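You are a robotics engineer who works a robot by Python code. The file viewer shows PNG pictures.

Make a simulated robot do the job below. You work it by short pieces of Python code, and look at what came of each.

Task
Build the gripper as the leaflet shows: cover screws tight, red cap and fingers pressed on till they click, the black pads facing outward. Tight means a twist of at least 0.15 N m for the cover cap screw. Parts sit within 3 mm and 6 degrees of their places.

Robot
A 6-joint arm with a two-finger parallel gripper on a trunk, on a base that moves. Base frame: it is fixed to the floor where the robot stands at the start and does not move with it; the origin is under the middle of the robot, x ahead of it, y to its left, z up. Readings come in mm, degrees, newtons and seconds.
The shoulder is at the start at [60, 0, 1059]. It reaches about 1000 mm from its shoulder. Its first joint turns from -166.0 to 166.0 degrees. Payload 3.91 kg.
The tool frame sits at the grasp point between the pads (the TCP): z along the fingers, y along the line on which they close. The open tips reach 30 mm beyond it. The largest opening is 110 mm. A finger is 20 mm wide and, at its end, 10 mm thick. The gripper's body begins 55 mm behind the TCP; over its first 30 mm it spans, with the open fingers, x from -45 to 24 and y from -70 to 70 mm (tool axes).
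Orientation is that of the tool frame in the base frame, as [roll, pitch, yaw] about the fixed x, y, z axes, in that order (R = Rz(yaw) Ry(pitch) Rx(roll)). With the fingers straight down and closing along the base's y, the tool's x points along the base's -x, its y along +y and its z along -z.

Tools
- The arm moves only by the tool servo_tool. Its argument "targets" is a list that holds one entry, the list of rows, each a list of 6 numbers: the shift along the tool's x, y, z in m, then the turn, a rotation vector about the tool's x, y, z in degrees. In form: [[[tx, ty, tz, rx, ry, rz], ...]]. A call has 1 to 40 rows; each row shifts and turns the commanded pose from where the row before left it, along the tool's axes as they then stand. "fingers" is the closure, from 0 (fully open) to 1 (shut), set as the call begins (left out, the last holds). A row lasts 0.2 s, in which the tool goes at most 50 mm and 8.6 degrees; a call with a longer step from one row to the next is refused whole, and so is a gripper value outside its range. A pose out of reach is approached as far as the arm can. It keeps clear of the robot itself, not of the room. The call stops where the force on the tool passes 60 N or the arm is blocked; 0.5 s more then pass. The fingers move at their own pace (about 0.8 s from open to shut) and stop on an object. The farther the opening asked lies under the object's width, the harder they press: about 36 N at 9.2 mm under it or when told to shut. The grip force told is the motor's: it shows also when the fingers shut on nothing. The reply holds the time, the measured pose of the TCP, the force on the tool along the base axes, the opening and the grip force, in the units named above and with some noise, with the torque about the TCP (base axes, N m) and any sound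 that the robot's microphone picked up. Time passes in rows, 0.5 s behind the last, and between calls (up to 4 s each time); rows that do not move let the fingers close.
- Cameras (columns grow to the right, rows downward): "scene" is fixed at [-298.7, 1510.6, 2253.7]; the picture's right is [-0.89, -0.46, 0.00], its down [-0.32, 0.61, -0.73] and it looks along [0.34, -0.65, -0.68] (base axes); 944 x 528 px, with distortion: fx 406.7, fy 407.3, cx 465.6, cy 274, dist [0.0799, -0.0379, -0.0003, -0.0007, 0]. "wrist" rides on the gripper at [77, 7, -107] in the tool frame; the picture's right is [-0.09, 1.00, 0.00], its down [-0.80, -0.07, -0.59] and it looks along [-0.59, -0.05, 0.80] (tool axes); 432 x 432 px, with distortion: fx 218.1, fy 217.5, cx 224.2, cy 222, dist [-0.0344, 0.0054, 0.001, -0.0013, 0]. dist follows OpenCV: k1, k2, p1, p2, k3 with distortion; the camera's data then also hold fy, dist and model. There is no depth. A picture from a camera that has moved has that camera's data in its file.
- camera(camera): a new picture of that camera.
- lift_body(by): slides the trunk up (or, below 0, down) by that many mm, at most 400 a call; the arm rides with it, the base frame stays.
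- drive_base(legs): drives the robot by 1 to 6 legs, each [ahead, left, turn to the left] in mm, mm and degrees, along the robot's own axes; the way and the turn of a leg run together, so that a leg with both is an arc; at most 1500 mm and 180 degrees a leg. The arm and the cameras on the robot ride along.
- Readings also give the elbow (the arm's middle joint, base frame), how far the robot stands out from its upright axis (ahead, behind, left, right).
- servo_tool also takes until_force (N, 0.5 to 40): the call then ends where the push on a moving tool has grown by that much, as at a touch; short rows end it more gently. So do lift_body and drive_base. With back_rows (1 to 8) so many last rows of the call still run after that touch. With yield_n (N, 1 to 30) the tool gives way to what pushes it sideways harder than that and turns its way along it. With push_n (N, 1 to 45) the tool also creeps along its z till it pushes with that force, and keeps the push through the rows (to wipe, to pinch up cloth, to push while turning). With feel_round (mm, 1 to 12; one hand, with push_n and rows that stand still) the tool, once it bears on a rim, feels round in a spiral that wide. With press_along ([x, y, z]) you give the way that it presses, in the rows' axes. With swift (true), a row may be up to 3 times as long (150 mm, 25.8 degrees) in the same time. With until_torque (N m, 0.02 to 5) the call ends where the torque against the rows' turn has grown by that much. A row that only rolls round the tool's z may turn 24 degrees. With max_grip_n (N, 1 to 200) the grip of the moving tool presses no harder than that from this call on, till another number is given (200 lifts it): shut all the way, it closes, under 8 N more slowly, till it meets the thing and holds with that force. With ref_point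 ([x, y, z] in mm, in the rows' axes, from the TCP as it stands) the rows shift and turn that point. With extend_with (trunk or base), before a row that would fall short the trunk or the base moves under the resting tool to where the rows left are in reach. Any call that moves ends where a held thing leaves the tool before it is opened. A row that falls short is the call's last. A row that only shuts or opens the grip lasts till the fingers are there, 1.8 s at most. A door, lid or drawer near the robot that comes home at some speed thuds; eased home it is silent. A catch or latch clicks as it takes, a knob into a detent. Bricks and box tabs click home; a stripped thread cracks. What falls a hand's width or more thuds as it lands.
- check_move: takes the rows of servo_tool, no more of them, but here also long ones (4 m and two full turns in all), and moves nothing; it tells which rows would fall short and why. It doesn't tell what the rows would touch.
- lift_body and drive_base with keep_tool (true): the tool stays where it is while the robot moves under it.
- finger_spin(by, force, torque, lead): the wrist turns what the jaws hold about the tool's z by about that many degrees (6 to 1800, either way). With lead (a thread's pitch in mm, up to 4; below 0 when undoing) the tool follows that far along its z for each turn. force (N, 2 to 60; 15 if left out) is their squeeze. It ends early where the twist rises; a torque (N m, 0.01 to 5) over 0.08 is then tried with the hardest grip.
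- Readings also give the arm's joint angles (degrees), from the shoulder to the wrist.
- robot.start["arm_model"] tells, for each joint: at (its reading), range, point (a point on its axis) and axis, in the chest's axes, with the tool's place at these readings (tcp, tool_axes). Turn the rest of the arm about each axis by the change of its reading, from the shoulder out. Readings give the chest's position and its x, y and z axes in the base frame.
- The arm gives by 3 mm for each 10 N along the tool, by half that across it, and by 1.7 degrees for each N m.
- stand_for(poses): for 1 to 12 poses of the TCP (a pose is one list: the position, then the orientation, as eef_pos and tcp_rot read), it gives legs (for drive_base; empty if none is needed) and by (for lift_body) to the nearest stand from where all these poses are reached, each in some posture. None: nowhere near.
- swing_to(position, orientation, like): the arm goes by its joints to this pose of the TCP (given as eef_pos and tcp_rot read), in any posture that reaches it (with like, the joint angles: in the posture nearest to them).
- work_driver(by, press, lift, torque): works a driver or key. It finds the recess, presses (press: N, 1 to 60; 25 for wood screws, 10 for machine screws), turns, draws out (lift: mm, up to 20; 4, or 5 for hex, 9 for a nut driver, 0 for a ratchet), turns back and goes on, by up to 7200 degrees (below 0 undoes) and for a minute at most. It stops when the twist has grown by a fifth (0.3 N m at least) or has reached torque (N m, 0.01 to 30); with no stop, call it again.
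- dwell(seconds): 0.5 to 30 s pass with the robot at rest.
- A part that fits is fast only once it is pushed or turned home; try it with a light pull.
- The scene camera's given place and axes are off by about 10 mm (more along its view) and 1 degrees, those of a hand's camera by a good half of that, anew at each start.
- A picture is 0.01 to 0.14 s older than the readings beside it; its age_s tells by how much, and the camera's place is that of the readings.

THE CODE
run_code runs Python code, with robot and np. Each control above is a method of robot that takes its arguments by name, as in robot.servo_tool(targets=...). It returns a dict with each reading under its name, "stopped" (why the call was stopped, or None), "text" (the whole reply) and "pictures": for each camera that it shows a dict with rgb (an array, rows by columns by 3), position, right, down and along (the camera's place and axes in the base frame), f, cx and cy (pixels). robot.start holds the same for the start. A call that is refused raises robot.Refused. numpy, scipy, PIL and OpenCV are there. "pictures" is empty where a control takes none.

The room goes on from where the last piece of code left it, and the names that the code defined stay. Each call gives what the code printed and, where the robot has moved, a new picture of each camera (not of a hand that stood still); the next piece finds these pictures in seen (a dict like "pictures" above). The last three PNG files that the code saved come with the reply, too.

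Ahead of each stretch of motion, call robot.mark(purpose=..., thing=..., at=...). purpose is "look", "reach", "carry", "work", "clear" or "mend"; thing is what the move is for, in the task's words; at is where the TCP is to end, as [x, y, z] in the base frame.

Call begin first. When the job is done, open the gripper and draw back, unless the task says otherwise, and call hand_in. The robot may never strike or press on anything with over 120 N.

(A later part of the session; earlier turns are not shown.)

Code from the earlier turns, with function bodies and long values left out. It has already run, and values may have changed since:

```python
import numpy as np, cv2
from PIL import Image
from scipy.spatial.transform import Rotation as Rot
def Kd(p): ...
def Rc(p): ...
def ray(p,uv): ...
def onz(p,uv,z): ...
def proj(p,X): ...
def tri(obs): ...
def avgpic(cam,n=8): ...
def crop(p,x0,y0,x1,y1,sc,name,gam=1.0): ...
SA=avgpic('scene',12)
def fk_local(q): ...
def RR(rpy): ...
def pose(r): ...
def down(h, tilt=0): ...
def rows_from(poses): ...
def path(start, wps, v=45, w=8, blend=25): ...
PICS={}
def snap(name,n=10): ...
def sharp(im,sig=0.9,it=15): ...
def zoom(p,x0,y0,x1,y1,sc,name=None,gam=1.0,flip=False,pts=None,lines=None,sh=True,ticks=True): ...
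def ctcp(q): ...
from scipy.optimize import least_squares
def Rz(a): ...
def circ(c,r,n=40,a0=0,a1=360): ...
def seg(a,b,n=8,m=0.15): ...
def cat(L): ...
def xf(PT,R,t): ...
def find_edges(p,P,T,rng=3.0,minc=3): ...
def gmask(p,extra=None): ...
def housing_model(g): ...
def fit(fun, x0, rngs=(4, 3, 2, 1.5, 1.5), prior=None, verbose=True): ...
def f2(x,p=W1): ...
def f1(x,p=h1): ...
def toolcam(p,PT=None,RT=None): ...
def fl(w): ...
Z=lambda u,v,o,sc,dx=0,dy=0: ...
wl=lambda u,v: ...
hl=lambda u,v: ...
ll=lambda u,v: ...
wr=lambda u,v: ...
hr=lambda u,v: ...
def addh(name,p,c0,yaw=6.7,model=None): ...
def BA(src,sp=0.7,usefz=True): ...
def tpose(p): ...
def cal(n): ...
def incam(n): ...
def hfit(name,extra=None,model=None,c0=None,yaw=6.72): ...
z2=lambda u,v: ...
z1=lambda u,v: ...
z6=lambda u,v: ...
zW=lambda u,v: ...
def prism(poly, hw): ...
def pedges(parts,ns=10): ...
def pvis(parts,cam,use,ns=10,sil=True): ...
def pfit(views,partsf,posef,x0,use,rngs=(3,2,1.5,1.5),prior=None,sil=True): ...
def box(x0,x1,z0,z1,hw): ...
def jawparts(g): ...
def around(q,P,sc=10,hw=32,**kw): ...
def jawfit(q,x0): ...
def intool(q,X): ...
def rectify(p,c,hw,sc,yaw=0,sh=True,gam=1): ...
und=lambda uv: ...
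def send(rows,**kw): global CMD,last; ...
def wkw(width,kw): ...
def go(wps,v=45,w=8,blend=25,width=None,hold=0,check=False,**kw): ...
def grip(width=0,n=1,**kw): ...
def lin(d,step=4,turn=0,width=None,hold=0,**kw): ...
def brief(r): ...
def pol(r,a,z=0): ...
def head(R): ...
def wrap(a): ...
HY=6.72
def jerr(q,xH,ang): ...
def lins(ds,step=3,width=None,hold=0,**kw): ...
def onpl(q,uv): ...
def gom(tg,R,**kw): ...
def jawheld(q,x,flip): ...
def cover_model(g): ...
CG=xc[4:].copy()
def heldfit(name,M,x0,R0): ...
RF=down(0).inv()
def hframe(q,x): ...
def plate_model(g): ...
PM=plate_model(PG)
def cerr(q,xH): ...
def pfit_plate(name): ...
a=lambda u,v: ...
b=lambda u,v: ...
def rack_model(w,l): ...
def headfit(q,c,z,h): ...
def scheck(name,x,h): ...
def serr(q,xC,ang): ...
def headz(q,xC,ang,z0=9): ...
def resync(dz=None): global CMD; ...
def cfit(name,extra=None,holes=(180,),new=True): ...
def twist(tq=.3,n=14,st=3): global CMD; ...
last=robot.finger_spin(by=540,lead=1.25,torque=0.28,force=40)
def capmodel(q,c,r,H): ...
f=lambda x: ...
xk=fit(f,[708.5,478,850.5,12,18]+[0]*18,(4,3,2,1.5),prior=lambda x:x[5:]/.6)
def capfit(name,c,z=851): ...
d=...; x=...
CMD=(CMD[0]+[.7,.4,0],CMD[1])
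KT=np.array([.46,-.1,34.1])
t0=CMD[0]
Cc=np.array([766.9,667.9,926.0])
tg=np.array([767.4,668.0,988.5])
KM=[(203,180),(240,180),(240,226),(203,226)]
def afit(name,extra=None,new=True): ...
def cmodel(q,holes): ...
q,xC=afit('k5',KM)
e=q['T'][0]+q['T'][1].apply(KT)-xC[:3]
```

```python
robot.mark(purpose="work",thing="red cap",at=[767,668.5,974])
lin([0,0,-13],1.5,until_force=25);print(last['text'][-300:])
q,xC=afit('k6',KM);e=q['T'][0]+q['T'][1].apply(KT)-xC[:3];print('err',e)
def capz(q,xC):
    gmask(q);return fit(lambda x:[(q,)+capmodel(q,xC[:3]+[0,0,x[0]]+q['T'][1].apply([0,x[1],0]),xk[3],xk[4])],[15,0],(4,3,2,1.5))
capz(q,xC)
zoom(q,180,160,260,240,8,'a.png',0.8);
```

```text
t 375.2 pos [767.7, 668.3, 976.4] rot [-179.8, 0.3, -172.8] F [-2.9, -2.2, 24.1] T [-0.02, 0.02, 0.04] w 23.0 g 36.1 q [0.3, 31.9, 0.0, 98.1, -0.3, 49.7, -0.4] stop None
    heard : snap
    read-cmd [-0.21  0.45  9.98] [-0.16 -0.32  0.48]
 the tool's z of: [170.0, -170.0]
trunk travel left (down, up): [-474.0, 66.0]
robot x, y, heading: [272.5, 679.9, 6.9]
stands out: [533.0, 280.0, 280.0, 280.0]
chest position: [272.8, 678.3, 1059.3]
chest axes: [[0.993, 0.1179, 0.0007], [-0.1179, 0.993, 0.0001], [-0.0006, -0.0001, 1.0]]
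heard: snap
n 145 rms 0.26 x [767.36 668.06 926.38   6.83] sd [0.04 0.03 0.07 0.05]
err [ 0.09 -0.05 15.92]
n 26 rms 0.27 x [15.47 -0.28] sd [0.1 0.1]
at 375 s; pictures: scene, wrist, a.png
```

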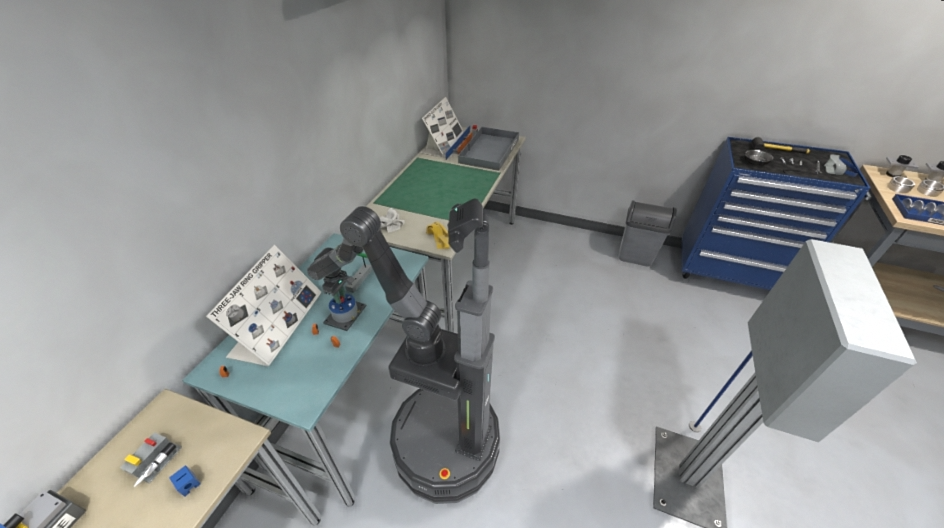

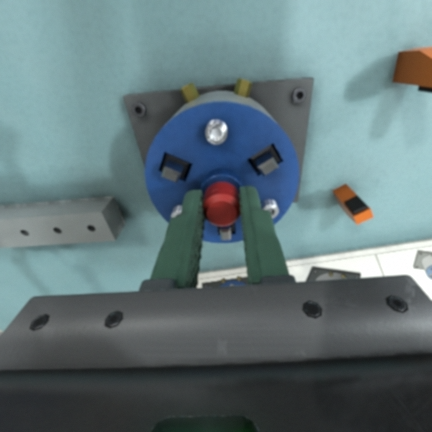

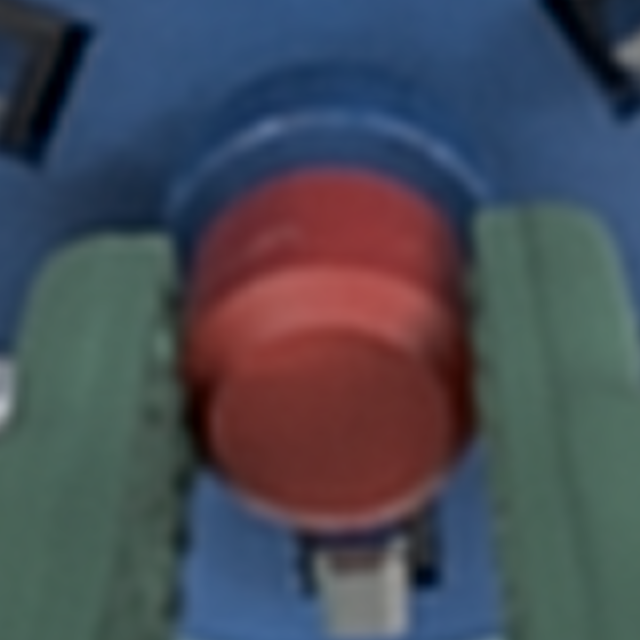

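```python
lin([0,0,12],3,hold=3)
q,xC=afit('k7',KM);capz(q,xC)
```

```text
t 376.7 pos [766.9, 669.5, 977.8] rot [-179.7, -0.1, -173.2] F [-0.2, -1.2, -2.5] T [-0.08, 0.02, 0.0] w 22.6 g 35.5 q [0.2, 31.7, 0.0, 98.0, -0.3, 50.3, -0.1] stop None
    mean force : [-0.44, -1.35, -2.99]
    read-cmd [-1.01  1.65 -0.62] [-0.31  0.06  0.08]
n 147 rms 0.25 x [765.76 668.62 927.11   6.77] sd [0.04 0.03 0.06 0.04]
n 22 rms 0.24 x [17.42  0.54] sd [0.11 0.08]
at 377 s; pictures: scene, wrist
```

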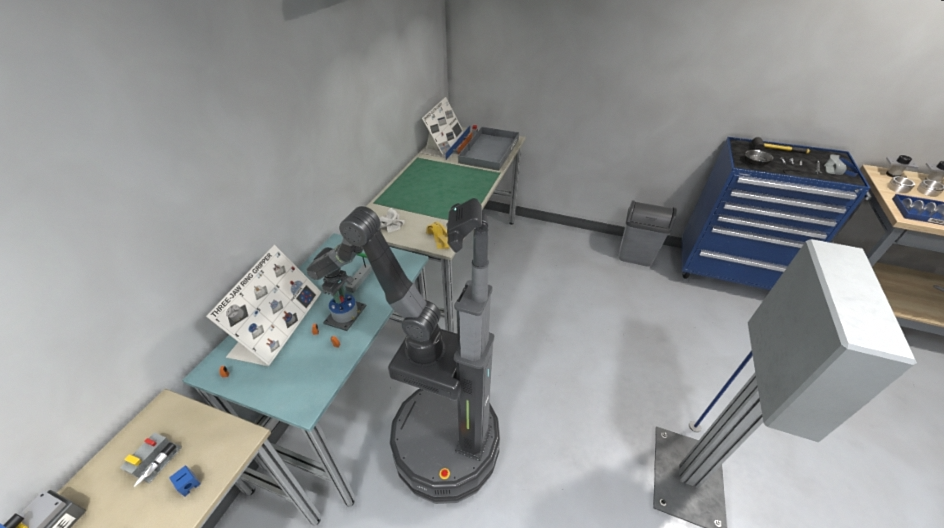

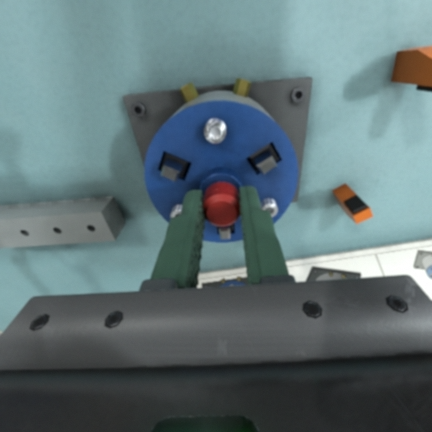

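```python
lin([0,0,-2.6],3)
def finparts(g):
    a,hw,H,h1,t,pt,z0,z1,pw=g
    return [prism([(-a,0),(a,0),(a,H),(t,H),(-a,h1)],hw),box(a-1,a+pt,z0,z1,pw)]
za=lambda u,v:(cal('s2f'),Z(u,v,(88,8),8));zb=lambda u,v:(cal('s2d'),Z(u,v,(350,3),8,0,560));zc=lambda u,v:(cal('s2j'),Z(u,v,(352,133),8,640,560));zd=lambda u,v:(cal('s2f'),Z(u,v,(12,130),8,640))
P=[tri(o)[0] for o in([zb(35,990),zc(718,790),zd(1185,178)],[zb(62,725),zc(850,630),zd(1168,320)],[zb(352,970),zc(980,978),zd(897,350)],[zb(385,775),zc(1082,875),zd(893,457)],[zb(565,928),zc(1093,1047),zd(712,285)])];print(np.array(P))
yw=np.degrees(np.arctan2(*(onz(*zb(35,990),851)-onz(*zb(62,725),851))[1::-1]));c=(onz(*zb(35,990),851)+onz(*zb(62,725),851))/2+pol(8,yw+90);print(yw,c)
yw1=np.degrees(np.arctan2(*(onz(*za(526,425),851)-onz(*za(492,135),851))[1::-1]));c1=(onz(*za(526,425),851)+onz(*za(492,135),851))/2+pol(8,yw1-90);print(yw1,c1)
```

```text
t 377.1 pos [767.0, 669.2, 975.9] rot [-179.7, 0.1, -173.1] F [-0.6, -0.8, 2.0] T [-0.09, 0.04, 0.0] w 22.6 g 35.5 q [0.2, 31.8, 0.0, 98.2, -0.3, 50.0, -0.1] stop None
    read-cmd [-0.91  1.35  0.08] [-0.29 -0.13  0.18]
[[698.22 812.41 851.74]
 [677.14 808.29 850.22]
 [698.22 813.09 901.74]
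 [686.36 809.81 902.43]
 [694.84 828.29 903.15]]
13.10453237990679 [686.52 817.83 851.  ]
-141.93689291639686 [810.01 806.39 851.  ]
at 377 s; pictures: scene, wrist
```

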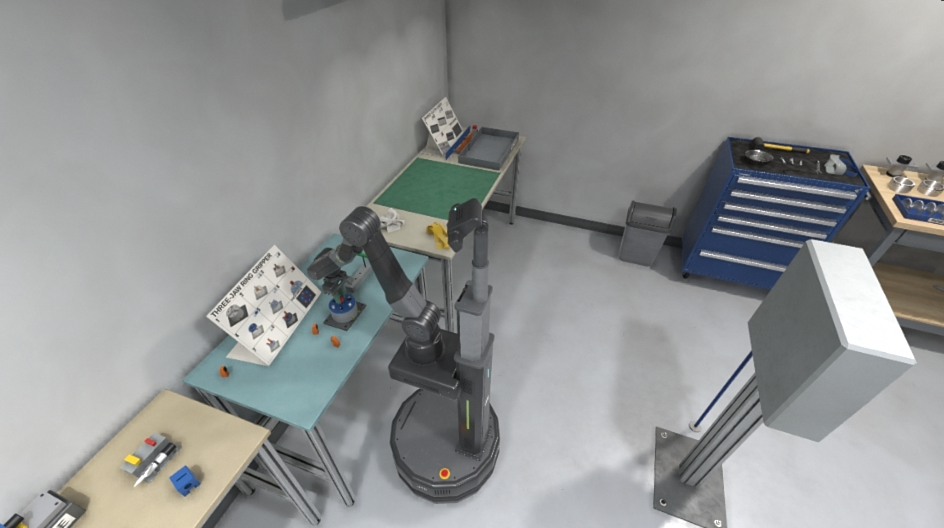

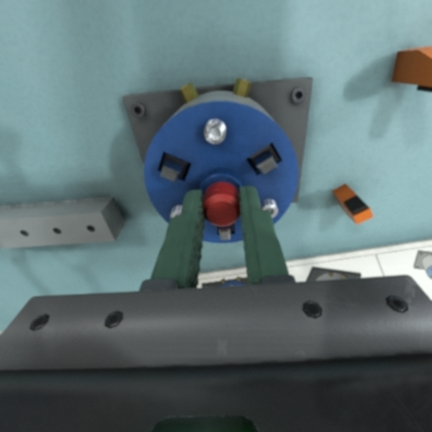

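```python
def nomask(n): q=cal(n);q.pop('mask',None);return q
vs=[nomask(n) for n in('s2d','s2j','s2f','s3f','s2f','pi8','h1','s1f')]
def pf(x,i): return (Rz(x[2]),np.r_[x[:2],x[6]]+x[16+3*i:19+3*i]) if i<4 else (Rz(x[5]),np.r_[x[3:5],x[6]]+x[16+3*i:19+3*i])
x,F=pfit(vs,lambda x:finparts(x[7:16]),pf,[686.5,817.8,13.1,810,806.4,-142,851,11,8,51,24,-1,2.5,29,49,7]+[0]*24,(0,1),(4,3,2,1.5),prior=lambda x:x[16:]/.6)
FG=x[7:16].copy();FP=finparts(FG);f2=x[:3].copy();f1=x[3:6].copy();ZF=x[6]
Image.fromarray(np.hstack([around(f[0],f[1],5,45,gam=.8) for f in (F[0],F[2],F[4],F[5])])).save('a.png')
# scene camera corrected by known points
sz=lambda u,v:(275+u/8-.44,240+v/8-.44)
O=np.array([[766.9,668.1,920.4],[708.9,479.2,860],[681.1,986.2,856],[714.9,377.5,884],[704.7,277.5,920],[1061.4,488,884],[823,942,884],[859,396.5,959],[959.5,610.4,854],[1113,644,1114]])
U=np.array([sz(541,514),sz(849,408),sz(268,1096),sz(933,262),sz(1033,135),sz(366,203),sz(101,882),sz(703,120),(195+372/9-.44,235+0),(274.2,244.2)]);U[8]=sz(372,416)
def scam(x): return toolcam(SA,SA['position']+x[:3],Rot.from_rotvec(x[3:],degrees=True)*Rot.from_matrix(Rc(SA)))
o=least_squares(lambda x:np.r_[(proj(scam(x),O)-U).ravel()/.4,x[:3]/15,x[3:]/1],np.zeros(6),loss='soft_l1');SCAM=scam(o.x);print(o.x,o.fun[:20]*.4)
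c=onz(SCAM,(170+272/5-.4,220+772/5-.4),851);print(c)
for y0 in(150,190,230,270):
    f3,F=pfit([SCAM],lambda x:FP,lambda x,i:(Rz(x[2]),np.r_[x[:2],ZF]),[c[0],c[1],y0],(0,1),(2.5,2,1.5,1.5))
zoom(SCAM,205,352,245,392,16,'b.png',sh=False);
```

```text
n 793 rms 0.19 x [ 685.82  817.62   13.04  810.26  807.33 -142.41  851.86   10.83    7.86
   51.72   24.06   -0.82    3.53   30.41   50.1     6.48    0.77   -0.62
    0.58   -0.46    0.22    0.58    0.55    0.14   -0.8    -0.86    0.27
   -0.82   -0.01   -1.23    0.47   -0.51    0.46   -0.43   -0.1     0.38
    0.19    0.62    0.38    0.22] sd [0.21 0.31 0.12 0.22 0.28 0.1  0.4  0.02 0.02 0.11 0.15 0.04 0.02 0.08
 0.11 0.02 0.2  0.21 0.2  0.2  0.23 0.2  0.28 0.24 0.2  0.23 0.26 0.21
 0.25 0.23 0.2  0.22 0.22 0.29 0.21 0.24 0.23 0.21 0.25 0.21]
[  5.94 -17.6   -0.36   0.47  -0.25   0.18] [-0.31  0.   -0.07 -0.23  0.15 -0.49  0.16  0.96  0.06 -0.01  0.4   0.05
  0.3   0.14 -0.05  0.53 -0.15  0.05 -1.29 -0.63]
[ 982.97 1122.85  851.  ]
n 92 rms 0.35 x [ 974.31 1119.12  143.54] sd [0.48 0.31 1.78]
n 101 rms 0.17 x [ 973.19 1123.57  216.39] sd [0.16 0.13 1.11]
n 101 rms 0.17 x [ 973.16 1123.59  216.6 ] sd [0.16 0.13 1.11]
n 89 rms 0.28 x [ 968.94 1125.08  269.08] sd [0.45 0.19 2.06]
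at 377 s; pictures: a.png, b.png
```

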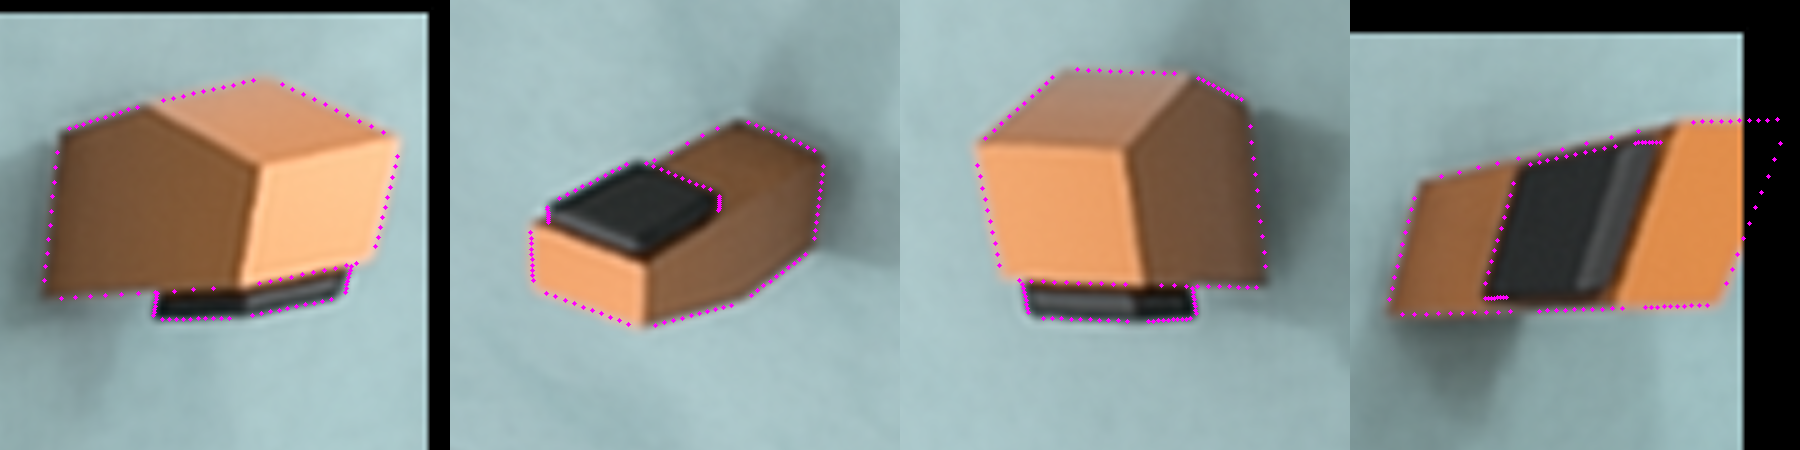

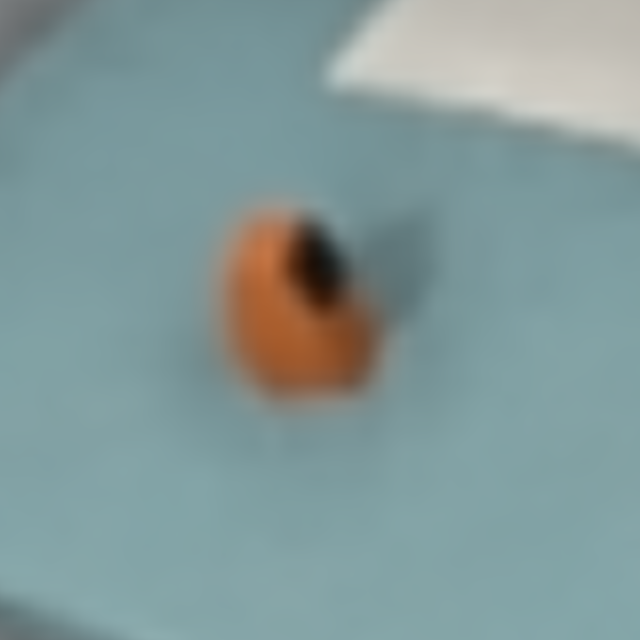

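```python
f3=np.array([973.2,1123.6,216.5]);ZF=851.4
CMD=(CMD[0]+[-.5,.5,0],CMD[1]);t0=CMD[0]
robot.mark(purpose="clear",thing="red cap",at=[767,669,1005])
grip(36)
robot.mark(purpose="reach",thing="first finger",at=[float(f2[0]),float(f2[1]),896])
go([(t0+[0,0,38],CMD[1]),([705,785,985],down(f2[2])),([f2[0],f2[1],948],down(f2[2]))],blend=18)
def finfit(name,x0):
    p=snap(name);gmask(p);q=cal(name)
    x,F=pfit([q],lambda x:FP,lambda x,i:(Rz(x[2]),np.r_[x[:2],x[3]]),list(x0[:3])+[ZF],(0,1),(4,3,2,1.5),prior=lambda x:(x[3:]-ZF)/.7);d=intool(q,[x[0],x[1],x[3]]);print('in tool',d,wrap(x[2]-head(q['T'][1])));q['pts']=F[0][1];return q,x,d
q,x,d=finfit('f2a',f2)
zoom(q,180,140,260,220,8,'a.png',0.8,pts=q['pts'])
S3=avgpic('scene',6)
Image.fromarray(np.hstack([zoom(S3,285,255,365,345,9,gam=.6,sh=False),zoom(SA,445,120,525,210,9,gam=.6,sh=False)])).save('b.png')
```

```text
t 377.9 pos [769.1, 670.5, 975.9] rot [-179.7, 0.0, -173.1] F [0.3, 0.0, 0.0] T [0.03, 0.0, 0.02] w 35.5 g 0.1 q [0.1, 31.9, 0.0, 98.1, -0.3, 49.9, 0.0] stop None
    mean force : [-0.6, -0.64, 0.68]
    read-cmd [1.69 2.15 0.08] [-0.3  -0.04  0.18]
t 379.6 pos [685.9, 818.7, 947.2] rot [-179.6, -0.1, -166.6] F [0.0, -0.8, -0.2] T [-0.02, -0.04, -0.03] w 35.5 g 0.0 q [-24.2, 30.1, 0.0, 109.0, -0.6, 41.0, 18.1] stop None
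    read-cmd [ 0.08  1.08 -0.8 ] [-0.41  0.01  0.36]
n 88 rms 0.20 x [686.14 818.18  13.42 852.11] sd [0.11 0.03 0.18 0.2 ]
in tool [-0.24  0.09 95.09] 0.03296339041907004
at 380 s; pictures: scene, wrist, a.png, b.png
```

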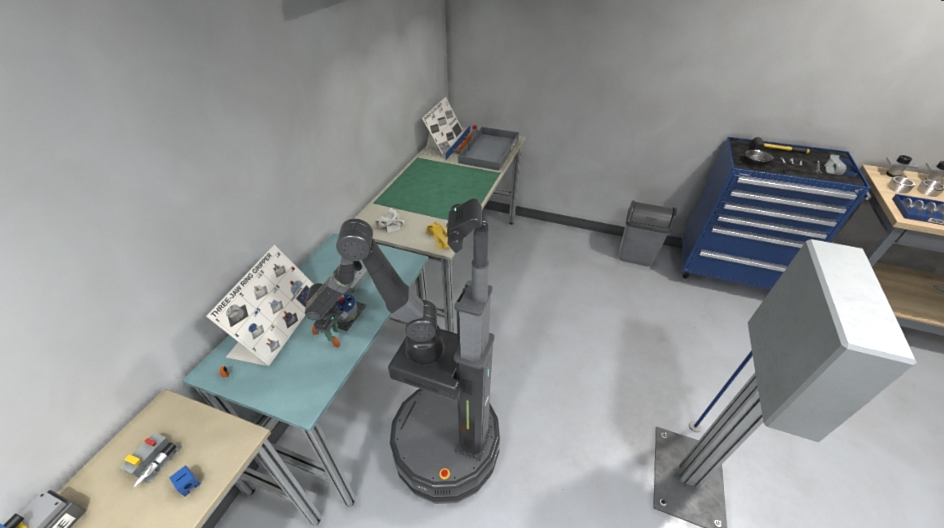

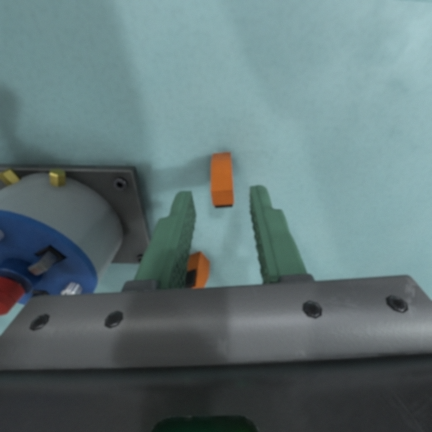

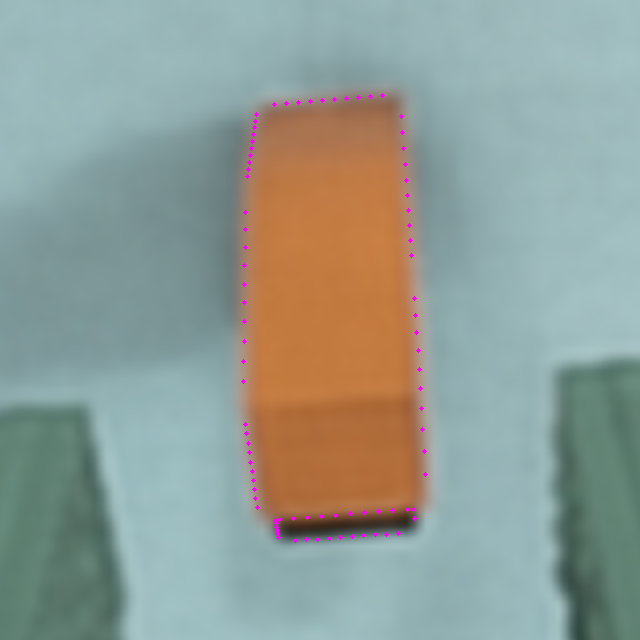

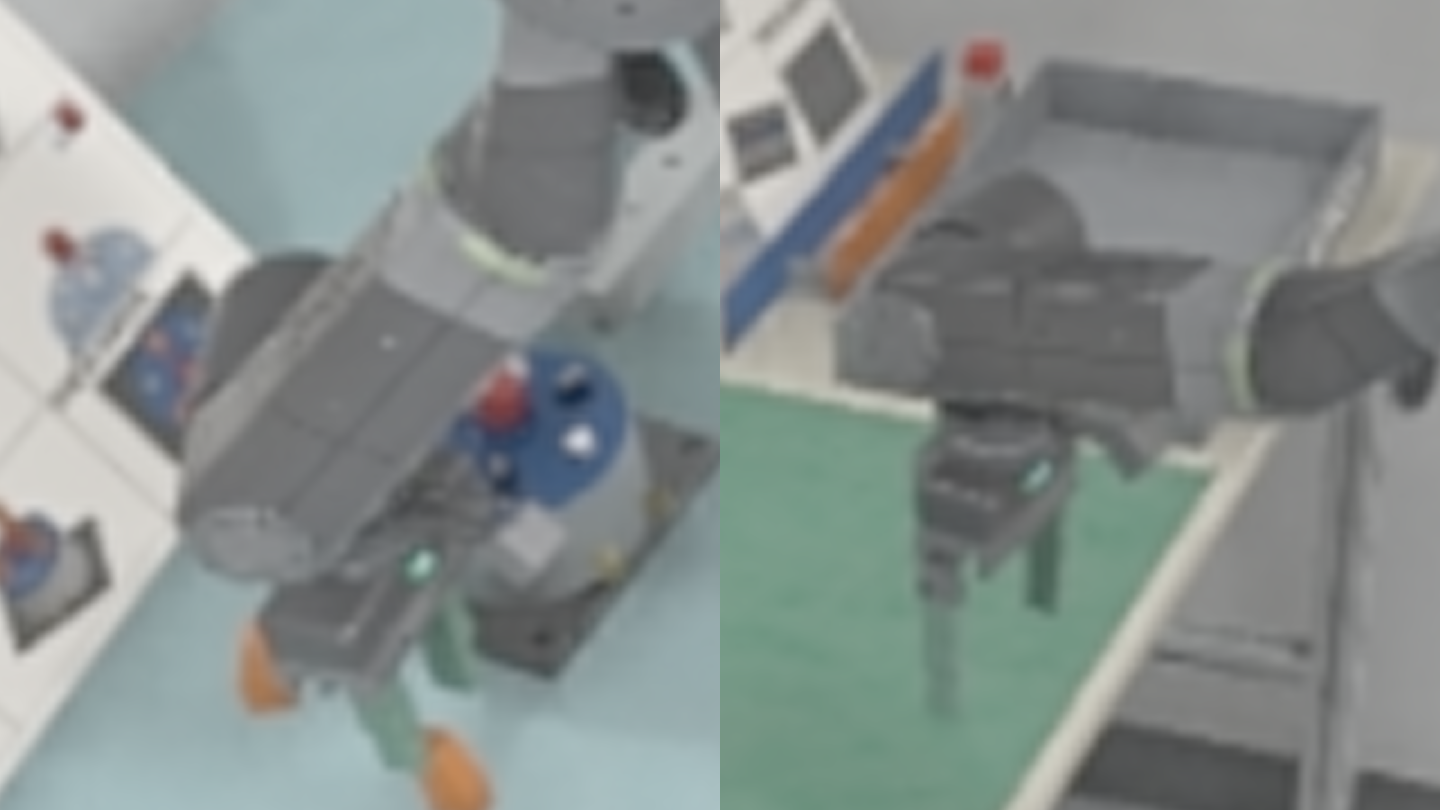

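```python
CMD=(CMD[0]+[0,.7,0],Rot.from_rotvec([-.2,0,.2],degrees=True)*CMD[1])
go([(CMD[0]+[.2,-.3,-51],down(x[2]))],v=25,blend=8)
q,x,d=finfit('f2b',x)
def finheld(name,x,flip):
    p=snap(name);gmask(p);q=cal(name);T=incam(name)
    R0=RF*Rz(flip);d0=x
    y,F=pfit([T],lambda y:FP,lambda y,i:(Rot.from_rotvec([0,y[3],0],degrees=True)*R0,y[:3]),list(d0)+[0],(0,1),(3,2,1.5),prior=lambda y:np.array([(y[2]-d0[2])/.5,y[3]/.3,(y[1]+.1)/.2]))
    zoom(T,180,160,260,260,7,'a.png',0.8,pts=F[0][1]);return y
if abs(d[0])<2.5 and abs(d[1])<2:
    grip();FT=finheld('f2c',[d[0],0,d[2]],0)
```

```text
t 380.6 pos [685.6, 816.9, 896.0] rot [179.7, 0.2, -166.7] F [0.6, 0.7, 0.9] T [-0.03, 0.03, 0.02] w 35.5 g 0.1 q [-23.7, 36.9, 0.0, 110.7, 0.4, 32.1, 16.8] stop None
    read-cmd [-0.42 -1.12 -1.  ] [ 0.34 -0.13 -0.12]
n 94 rms 0.20 x [685.4  817.86  12.97 851.19] sd [0.08 0.02 0.13 0.1 ]
in tool [ 0.08  0.73 44.81] -0.3493898398826616
t 381.3 pos [685.4, 818.3, 895.5] rot [179.7, 0.1, -166.7] F [0.0, 0.0, 0.3] T [0.01, 0.01, 0.04] w 15.2 g 36.0 q [-23.7, 36.9, 0.0, 110.6, 0.4, 32.2, 16.8] stop None
    mean force : [0.04, -0.04, -0.11]
    read-cmd [-0.62  0.28 -1.5 ] [ 0.31 -0.03 -0.12]
n 35 rms 0.15 x [-0.18 -0.19 45.12 -0.11] sd [0.08 0.04 0.14 0.12]
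at 381 s; pictures: scene, wrist, a.png
```

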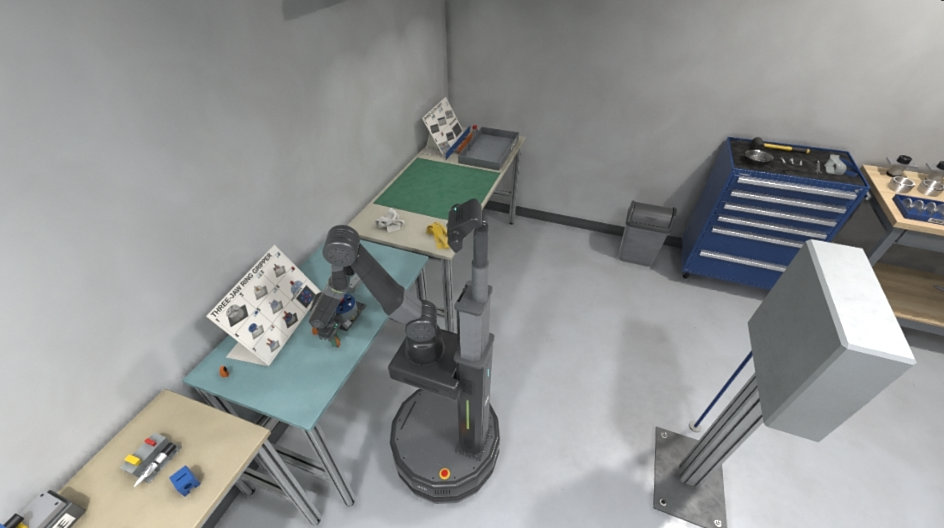

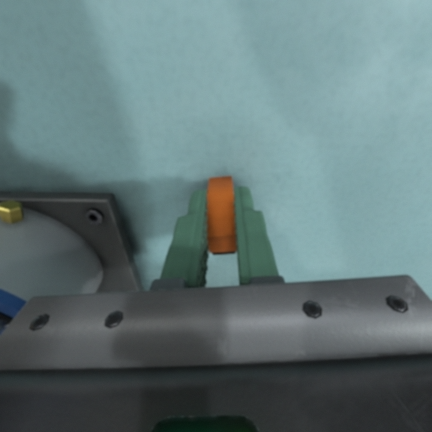

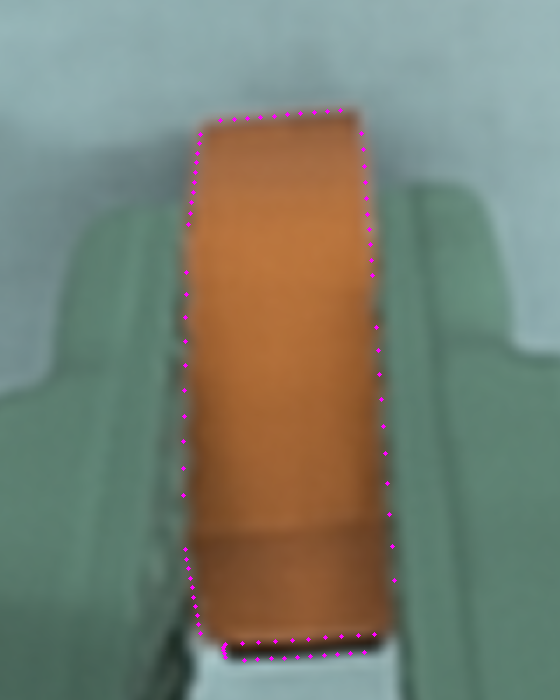

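```python
CMD=(CMD[0]+[0,-.3,-.5],Rot.from_rotvec([.1,0,0],degrees=True)*CMD[1]);t0=CMD[0]
tg=Cc+pol(36.3,HY,65.5)
robot.mark(purpose="carry",thing="first finger",at=[float(tg[0]),float(tg[1]),973])
go([(t0+[8,-5,60],CMD[1]),([785,735,1005],down(8)),(tg+[0,8,8],down(HY)),(tg,down(HY))],v=40,blend=18,hold=1)
FM=[(205,173),(237,173),(239,262),(205,262)]
def ferr(q,xC,ang,r=36.3):
    e=q['T'][0]+q['T'][1].apply(FT[:3])-xC[:3]-pol(r,xC[3]+ang);ey=(head(q['T'][1])-xC[3]-ang+90)%180-90
    print('err',e,'radial/tangential',Rz(-HY-ang).apply(e)[:2],'yaw',ey);return e
q,xC=afit('f2d',FM);e=ferr(q,xC,0)
zoom(q,130,60,310,250,4,'a.png',0.8,pts=q['pts'])
ims=[]
for n,a in(('s3e',0),('k7',0),('k7',120),('k7',240)):
    q_,x_=afit(n,None,False);im=rectify(q_,x_[:3]+pol(36,x_[3]+a,13.5),16,14,yaw=x_[3]+a,gam=.7).copy();cv2.rectangle(im,(224-84,224-57),(224+84,224+57),(255,0,255),1);ims.append(im)
Image.fromarray(np.hstack(ims)).save('b.png')
```

```text
t 383.6 pos [801.7, 670.8, 992.0] rot [179.9, 0.1, -173.5] F [0.1, -0.2, 0.1] T [-0.01, 0.0, 0.01] w 15.2 g 36.4 q [0.5, 33.5, 0.0, 91.3, 0.0, 55.0, -0.4] stop None
    read-cmd [-1.25 -1.35  0.5 ] [ 0.11 -0.09 -0.22]
n 156 rms 0.17 x [766.78 668.05 925.99   6.61] sd [0.02 0.02 0.05 0.02]
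err [-0.88 -1.51 20.89] radial/tangential [-1.05 -1.4 ] yaw -0.0570446489476808
n 104 rms 0.18 x [766.55 667.67 926.31   6.7 ] sd [0.02 0.02 0.03 0.06]
n 147 rms 0.25 x [765.76 668.62 927.11   6.77] sd [0.04 0.03 0.06 0.04]
n 147 rms 0.25 x [765.76 668.62 927.11   6.77] sd [0.04 0.03 0.06 0.04]
n 147 rms 0.25 x [765.76 668.62 927.11   6.77] sd [0.04 0.03 0.06 0.04]
at 384 s; pictures: scene, wrist, a.png, b.png
```

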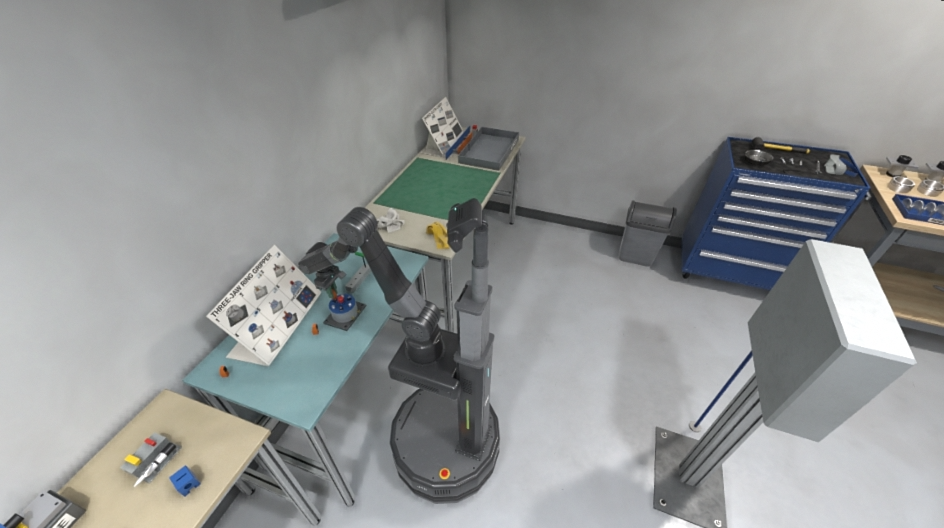

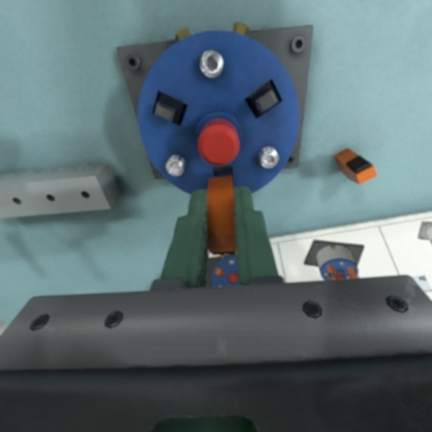

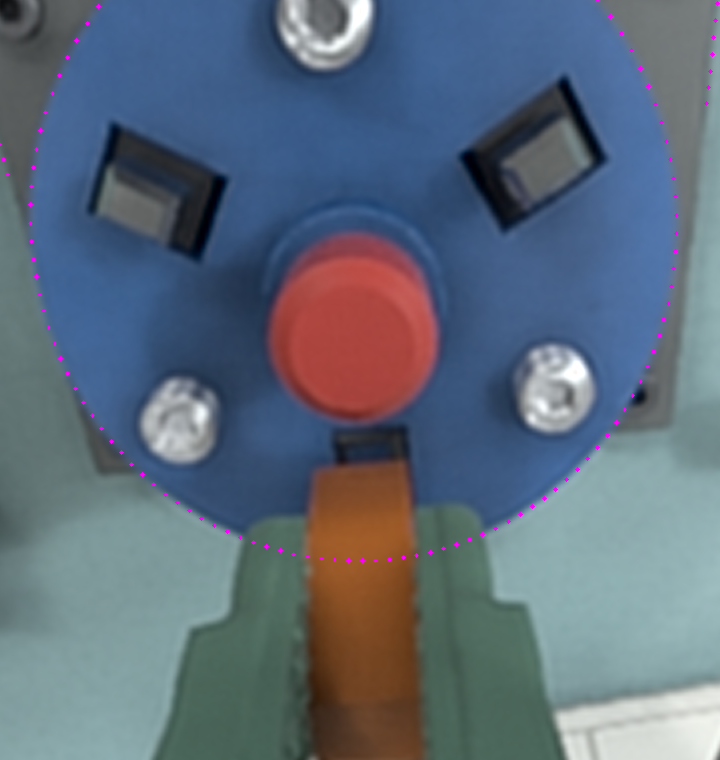

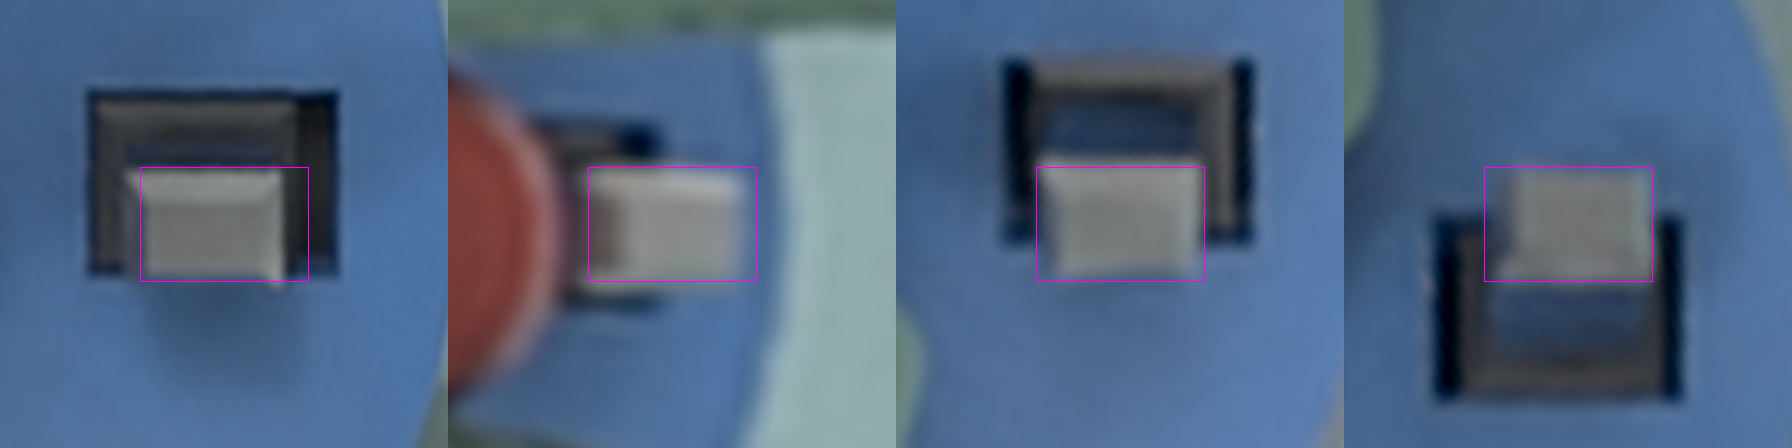

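```python
lins([[-.1,.8,-3],[0,0,-18]],2,until_force=5)
q,xC=afit('f2e',FM);e=ferr(q,xC,0,36)
zoom(q,180,150,260,260,6,'a.png',0.8);
```

```text
t 385.1 pos [801.6, 672.0, 988.5] rot [179.8, 0.1, -173.5] F [0.3, 0.5, 0.4] T [0.0, 0.0, 0.0] w 15.2 g 36.0 q [0.4, 34.0, 0.0, 91.5, 0.1, 54.4, -0.2] stop stopped in row 5: the force on the tool changed by as much as was asked; the commanded pose now lies on the row's line, as far along as the tool got
    read-cmd [-1.34 -0.26 -0.  ] [ 0.21 -0.08 -0.22]
n 154 rms 0.18 x [766.32 667.94 926.65   6.78] sd [0.02 0.02 0.05 0.02]
err [-0.23 -0.26 16.73] radial/tangential [-0.26 -0.23] yaw -0.1766921257010523
at 385 s; pictures: scene, wrist, a.png
```

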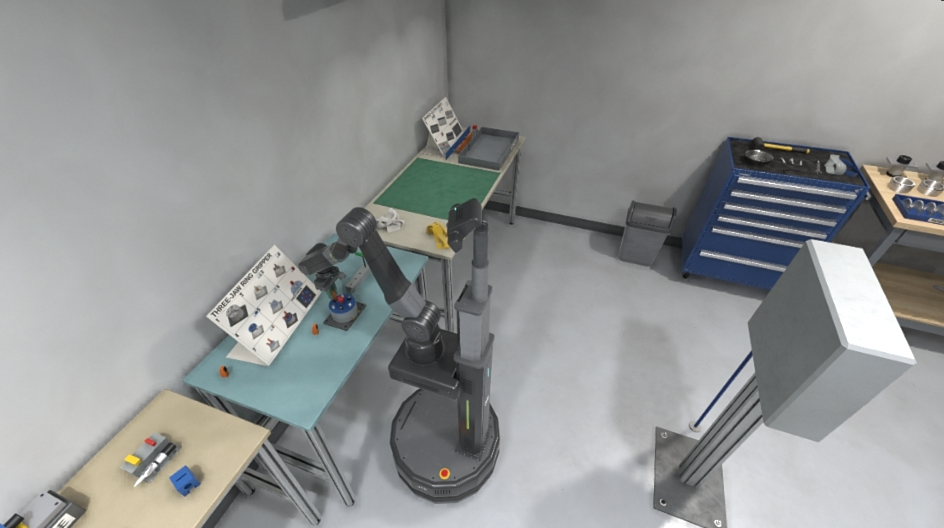

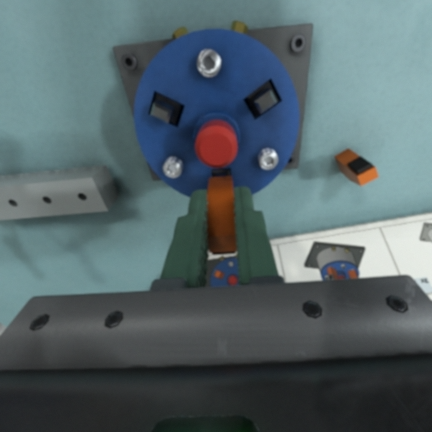

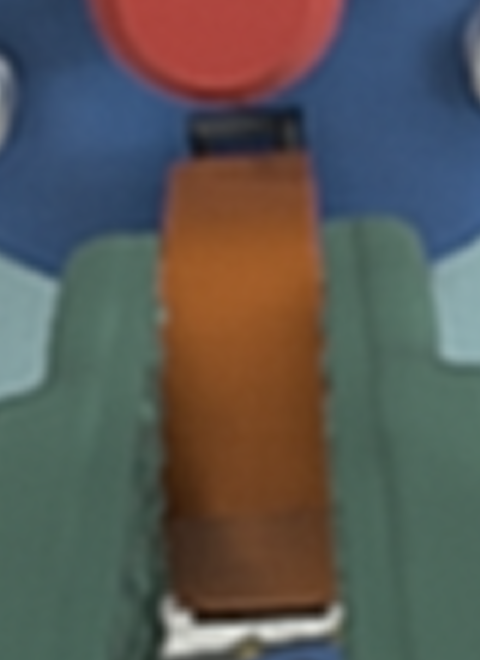

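```python
lins([[-1.1,-.15,.3],[0,0,-14]],2,until_force=7)
q,xC=afit('f2f',FM);e=ferr(q,xC,0,36)
zoom(q,180,150,260,260,6,'a.png',0.8);
```

```text
t 387.0 pos [801.2, 671.8, 976.0] rot [179.9, 0.1, -173.5] F [-0.6, -0.3, 1.3] T [-0.04, 0.02, -0.01] w 15.2 g 35.9 q [0.3, 35.1, 0.0, 92.2, 0.0, 52.5, -0.1] stop None
    read-cmd [-0.64 -0.31  1.2 ] [ 0.11 -0.09 -0.22]
n 151 rms 0.17 x [766.66 667.44 926.75   6.75] sd [0.01 0.02 0.04 0.02]
err [-0.96  0.04  4.13] radial/tangential [-0.95  0.15] yaw -0.19300114627810672
at 387 s; pictures: scene, wrist, a.png
```

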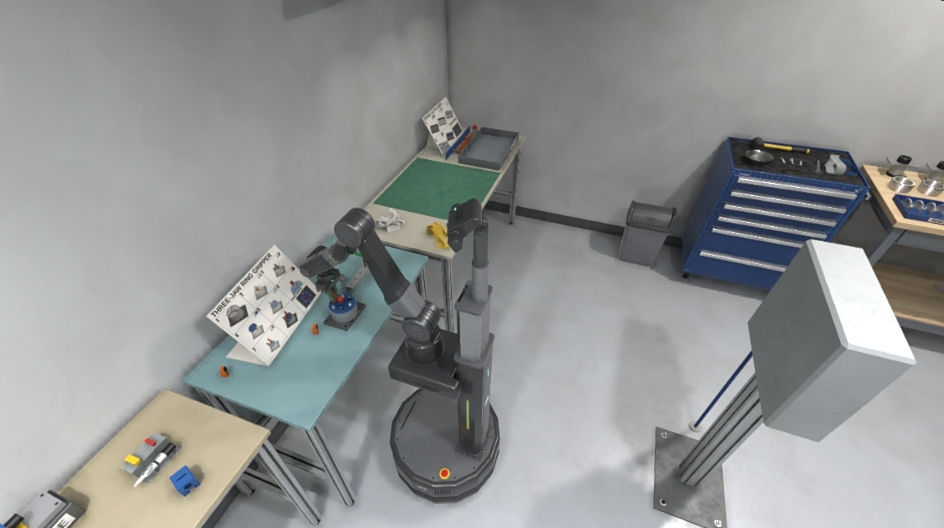

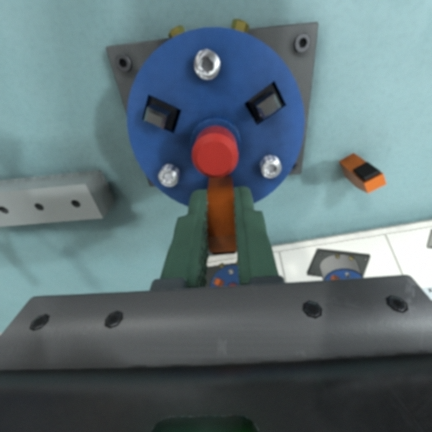

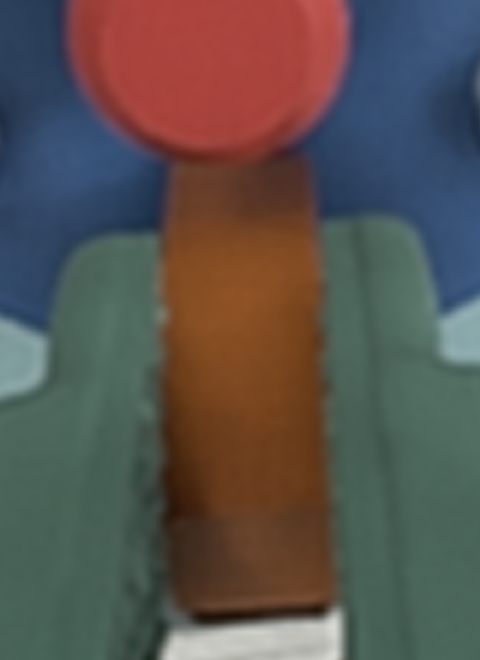

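```python
robot.mark(purpose="work",thing="first finger",at=[802,672,973])
lins([[.7,0,-1],[0,0,-11]],1.5,until_force=25)
q,xC=afit('f2g',FM);e=ferr(q,xC,0,36)
zoom(q,180,150,260,260,6,'a.png',0.8);
```

```text
t 389.5 pos [802.4, 672.4, 974.8] rot [179.9, 0.4, -173.3] F [-0.5, 0.7, 2.3] T [0.01, 0.0, 0.0] w 15.2 g 36.1 q [0.4, 35.2, 0.0, 92.3, 0.1, 52.0, -0.2] stop stopped in row 9: the force on the tool changed by as much as was asked; the commanded pose now lies on the row's line, as far along as the tool got
    heard : snap
    read-cmd [0.56 0.29 0.03] [ 0.15 -0.39 -0.02]
n 152 rms 0.15 x [767.12 668.15 926.65   6.77] sd [0.01 0.02 0.04 0.02]
err [ 0.01 -0.1   3.03] radial/tangential [ 0.  -0.1] yaw -0.1281278148530589
at 389 s; pictures: scene, wrist, a.png
```

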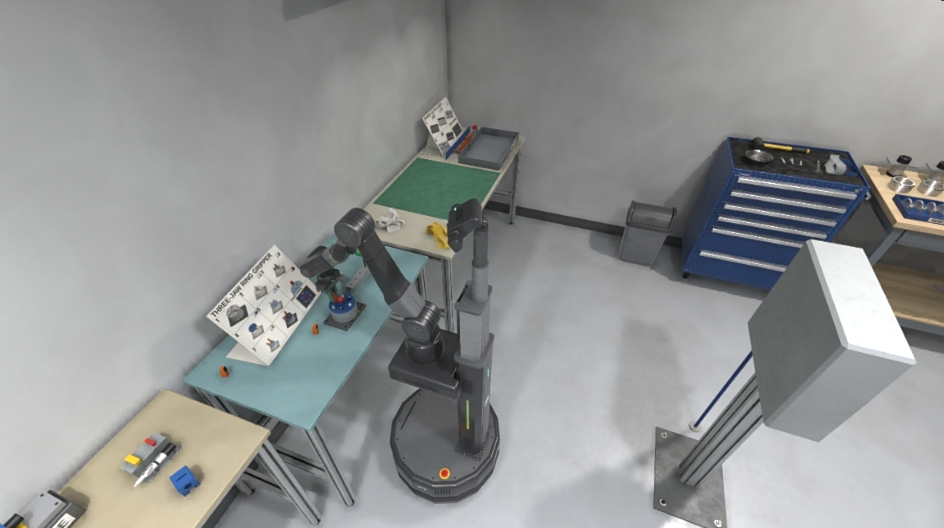

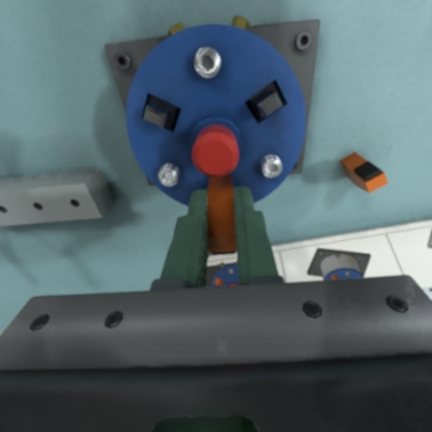

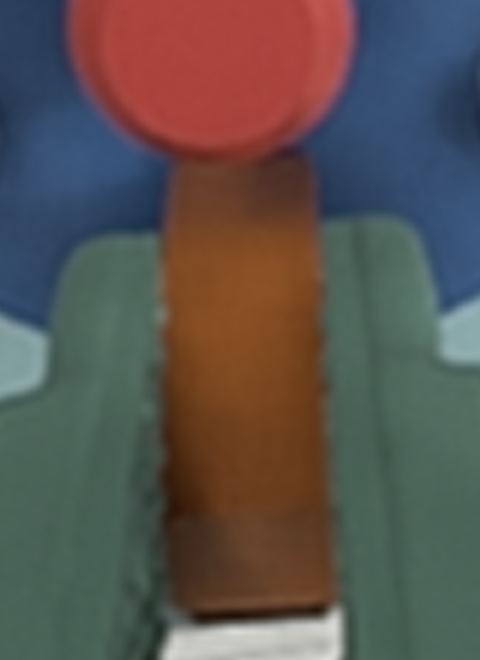

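```python
lin([0,0,2.8],1.4,hold=3)
q,xC=afit('f2h',FM);e=ferr(q,xC,0,36)
```

```text
t 390.5 pos [802.1, 671.4, 975.5] rot [179.9, 0.3, -173.3] F [-1.2, -1.3, -6.0] T [-0.05, -0.01, 0.03] w 15.2 g 36.2 q [0.4, 35.0, 0.0, 92.6, 0.0, 52.0, -0.2] stop None
    mean force : [-0.55, -0.47, -5.53]
    read-cmd [ 0.26 -0.71 -2.07] [ 0.13 -0.29 -0.02]
n 151 rms 0.16 x [768.27 667.9  926.85   6.76] sd [0.01 0.02 0.04 0.02]
err [-1.49 -0.8   3.53] radial/tangential [-1.58 -0.62] yaw -0.1486783544966812
at 391 s; pictures: scene, wrist
```

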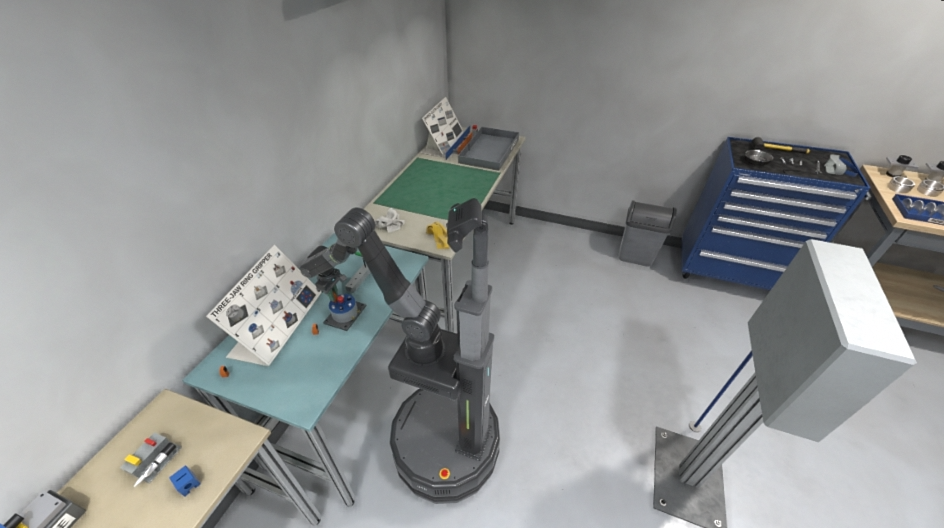

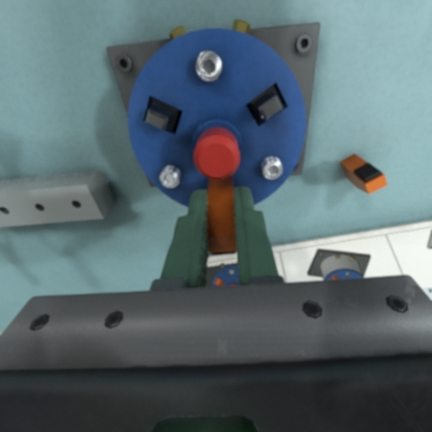

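```python
lin([.8,.2,-2.4],3)
q,xC=afit('f2i',FM);e=ferr(q,xC,0,36)
t0=CMD[0]
robot.mark(purpose="clear",thing="first finger",at=[802,672,1025])
grip(32)
robot.mark(purpose="reach",thing="second finger",at=[float(f1[0]),float(f1[1]),896])
h=f1[2]+180
go([(t0+[0,0,62],CMD[1]),([808,775,1015],down(h-5)),([f1[0],f1[1],948],down(h))],blend=18)
q,x,d=finfit('f1a',f1)
zoom(q,180,140,260,220,8,'a.png',0.8,pts=q['pts']);
```

```text
t 391.3 pos [802.4, 673.7, 974.3] rot [179.9, 0.3, -173.3] F [-0.1, -0.1, 0.9] T [-0.04, 0.01, -0.03] w 15.2 g 35.7 q [0.3, 35.2, 0.0, 92.3, -0.1, 52.0, -0.1] stop None
    read-cmd [-0.24  1.39 -0.87] [ 0.13 -0.29 -0.02]
n 154 rms 0.18 x [766.67 669.13 926.19   6.73] sd [0.01 0.02 0.04 0.02]
err [0.4  0.22 3.  ] radial/tangential [0.42 0.17] yaw -0.08333968416786774
t 392.1 pos [802.5, 673.8, 973.7] rot [-179.9, 0.4, -173.4] F [-0.5, 0.5, -0.7] T [0.03, 0.04, -0.01] w 32.1 g 0.0 q [0.2, 35.3, 0.0, 92.4, -0.1, 51.9, 0.0] stop None
    mean force : [0.21, -0.85, 1.14]
    read-cmd [-0.14  1.49 -1.47] [-0.05 -0.41 -0.12]
t 394.2 pos [809.4, 807.0, 944.9] rot [-179.9, 0.0, -142.4] F [0.5, 0.3, -1.1] T [-0.01, -0.03, 0.01] w 32.1 g 0.0 q [-15.4, 40.4, 0.0, 89.3, -0.2, 50.4, -15.3] stop None
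    read-cmd [-0.86 -0.33 -3.1 ] [-0.08 -0.06  0.01]
n 106 rms 0.29 x [ 810.07  806.51 -143.04  850.87] sd [0.15 0.1  0.25 0.39]
in tool [-0.42 -0.57 94.03] 179.34982184500467
at 394 s; pictures: scene, wrist, a.png
```

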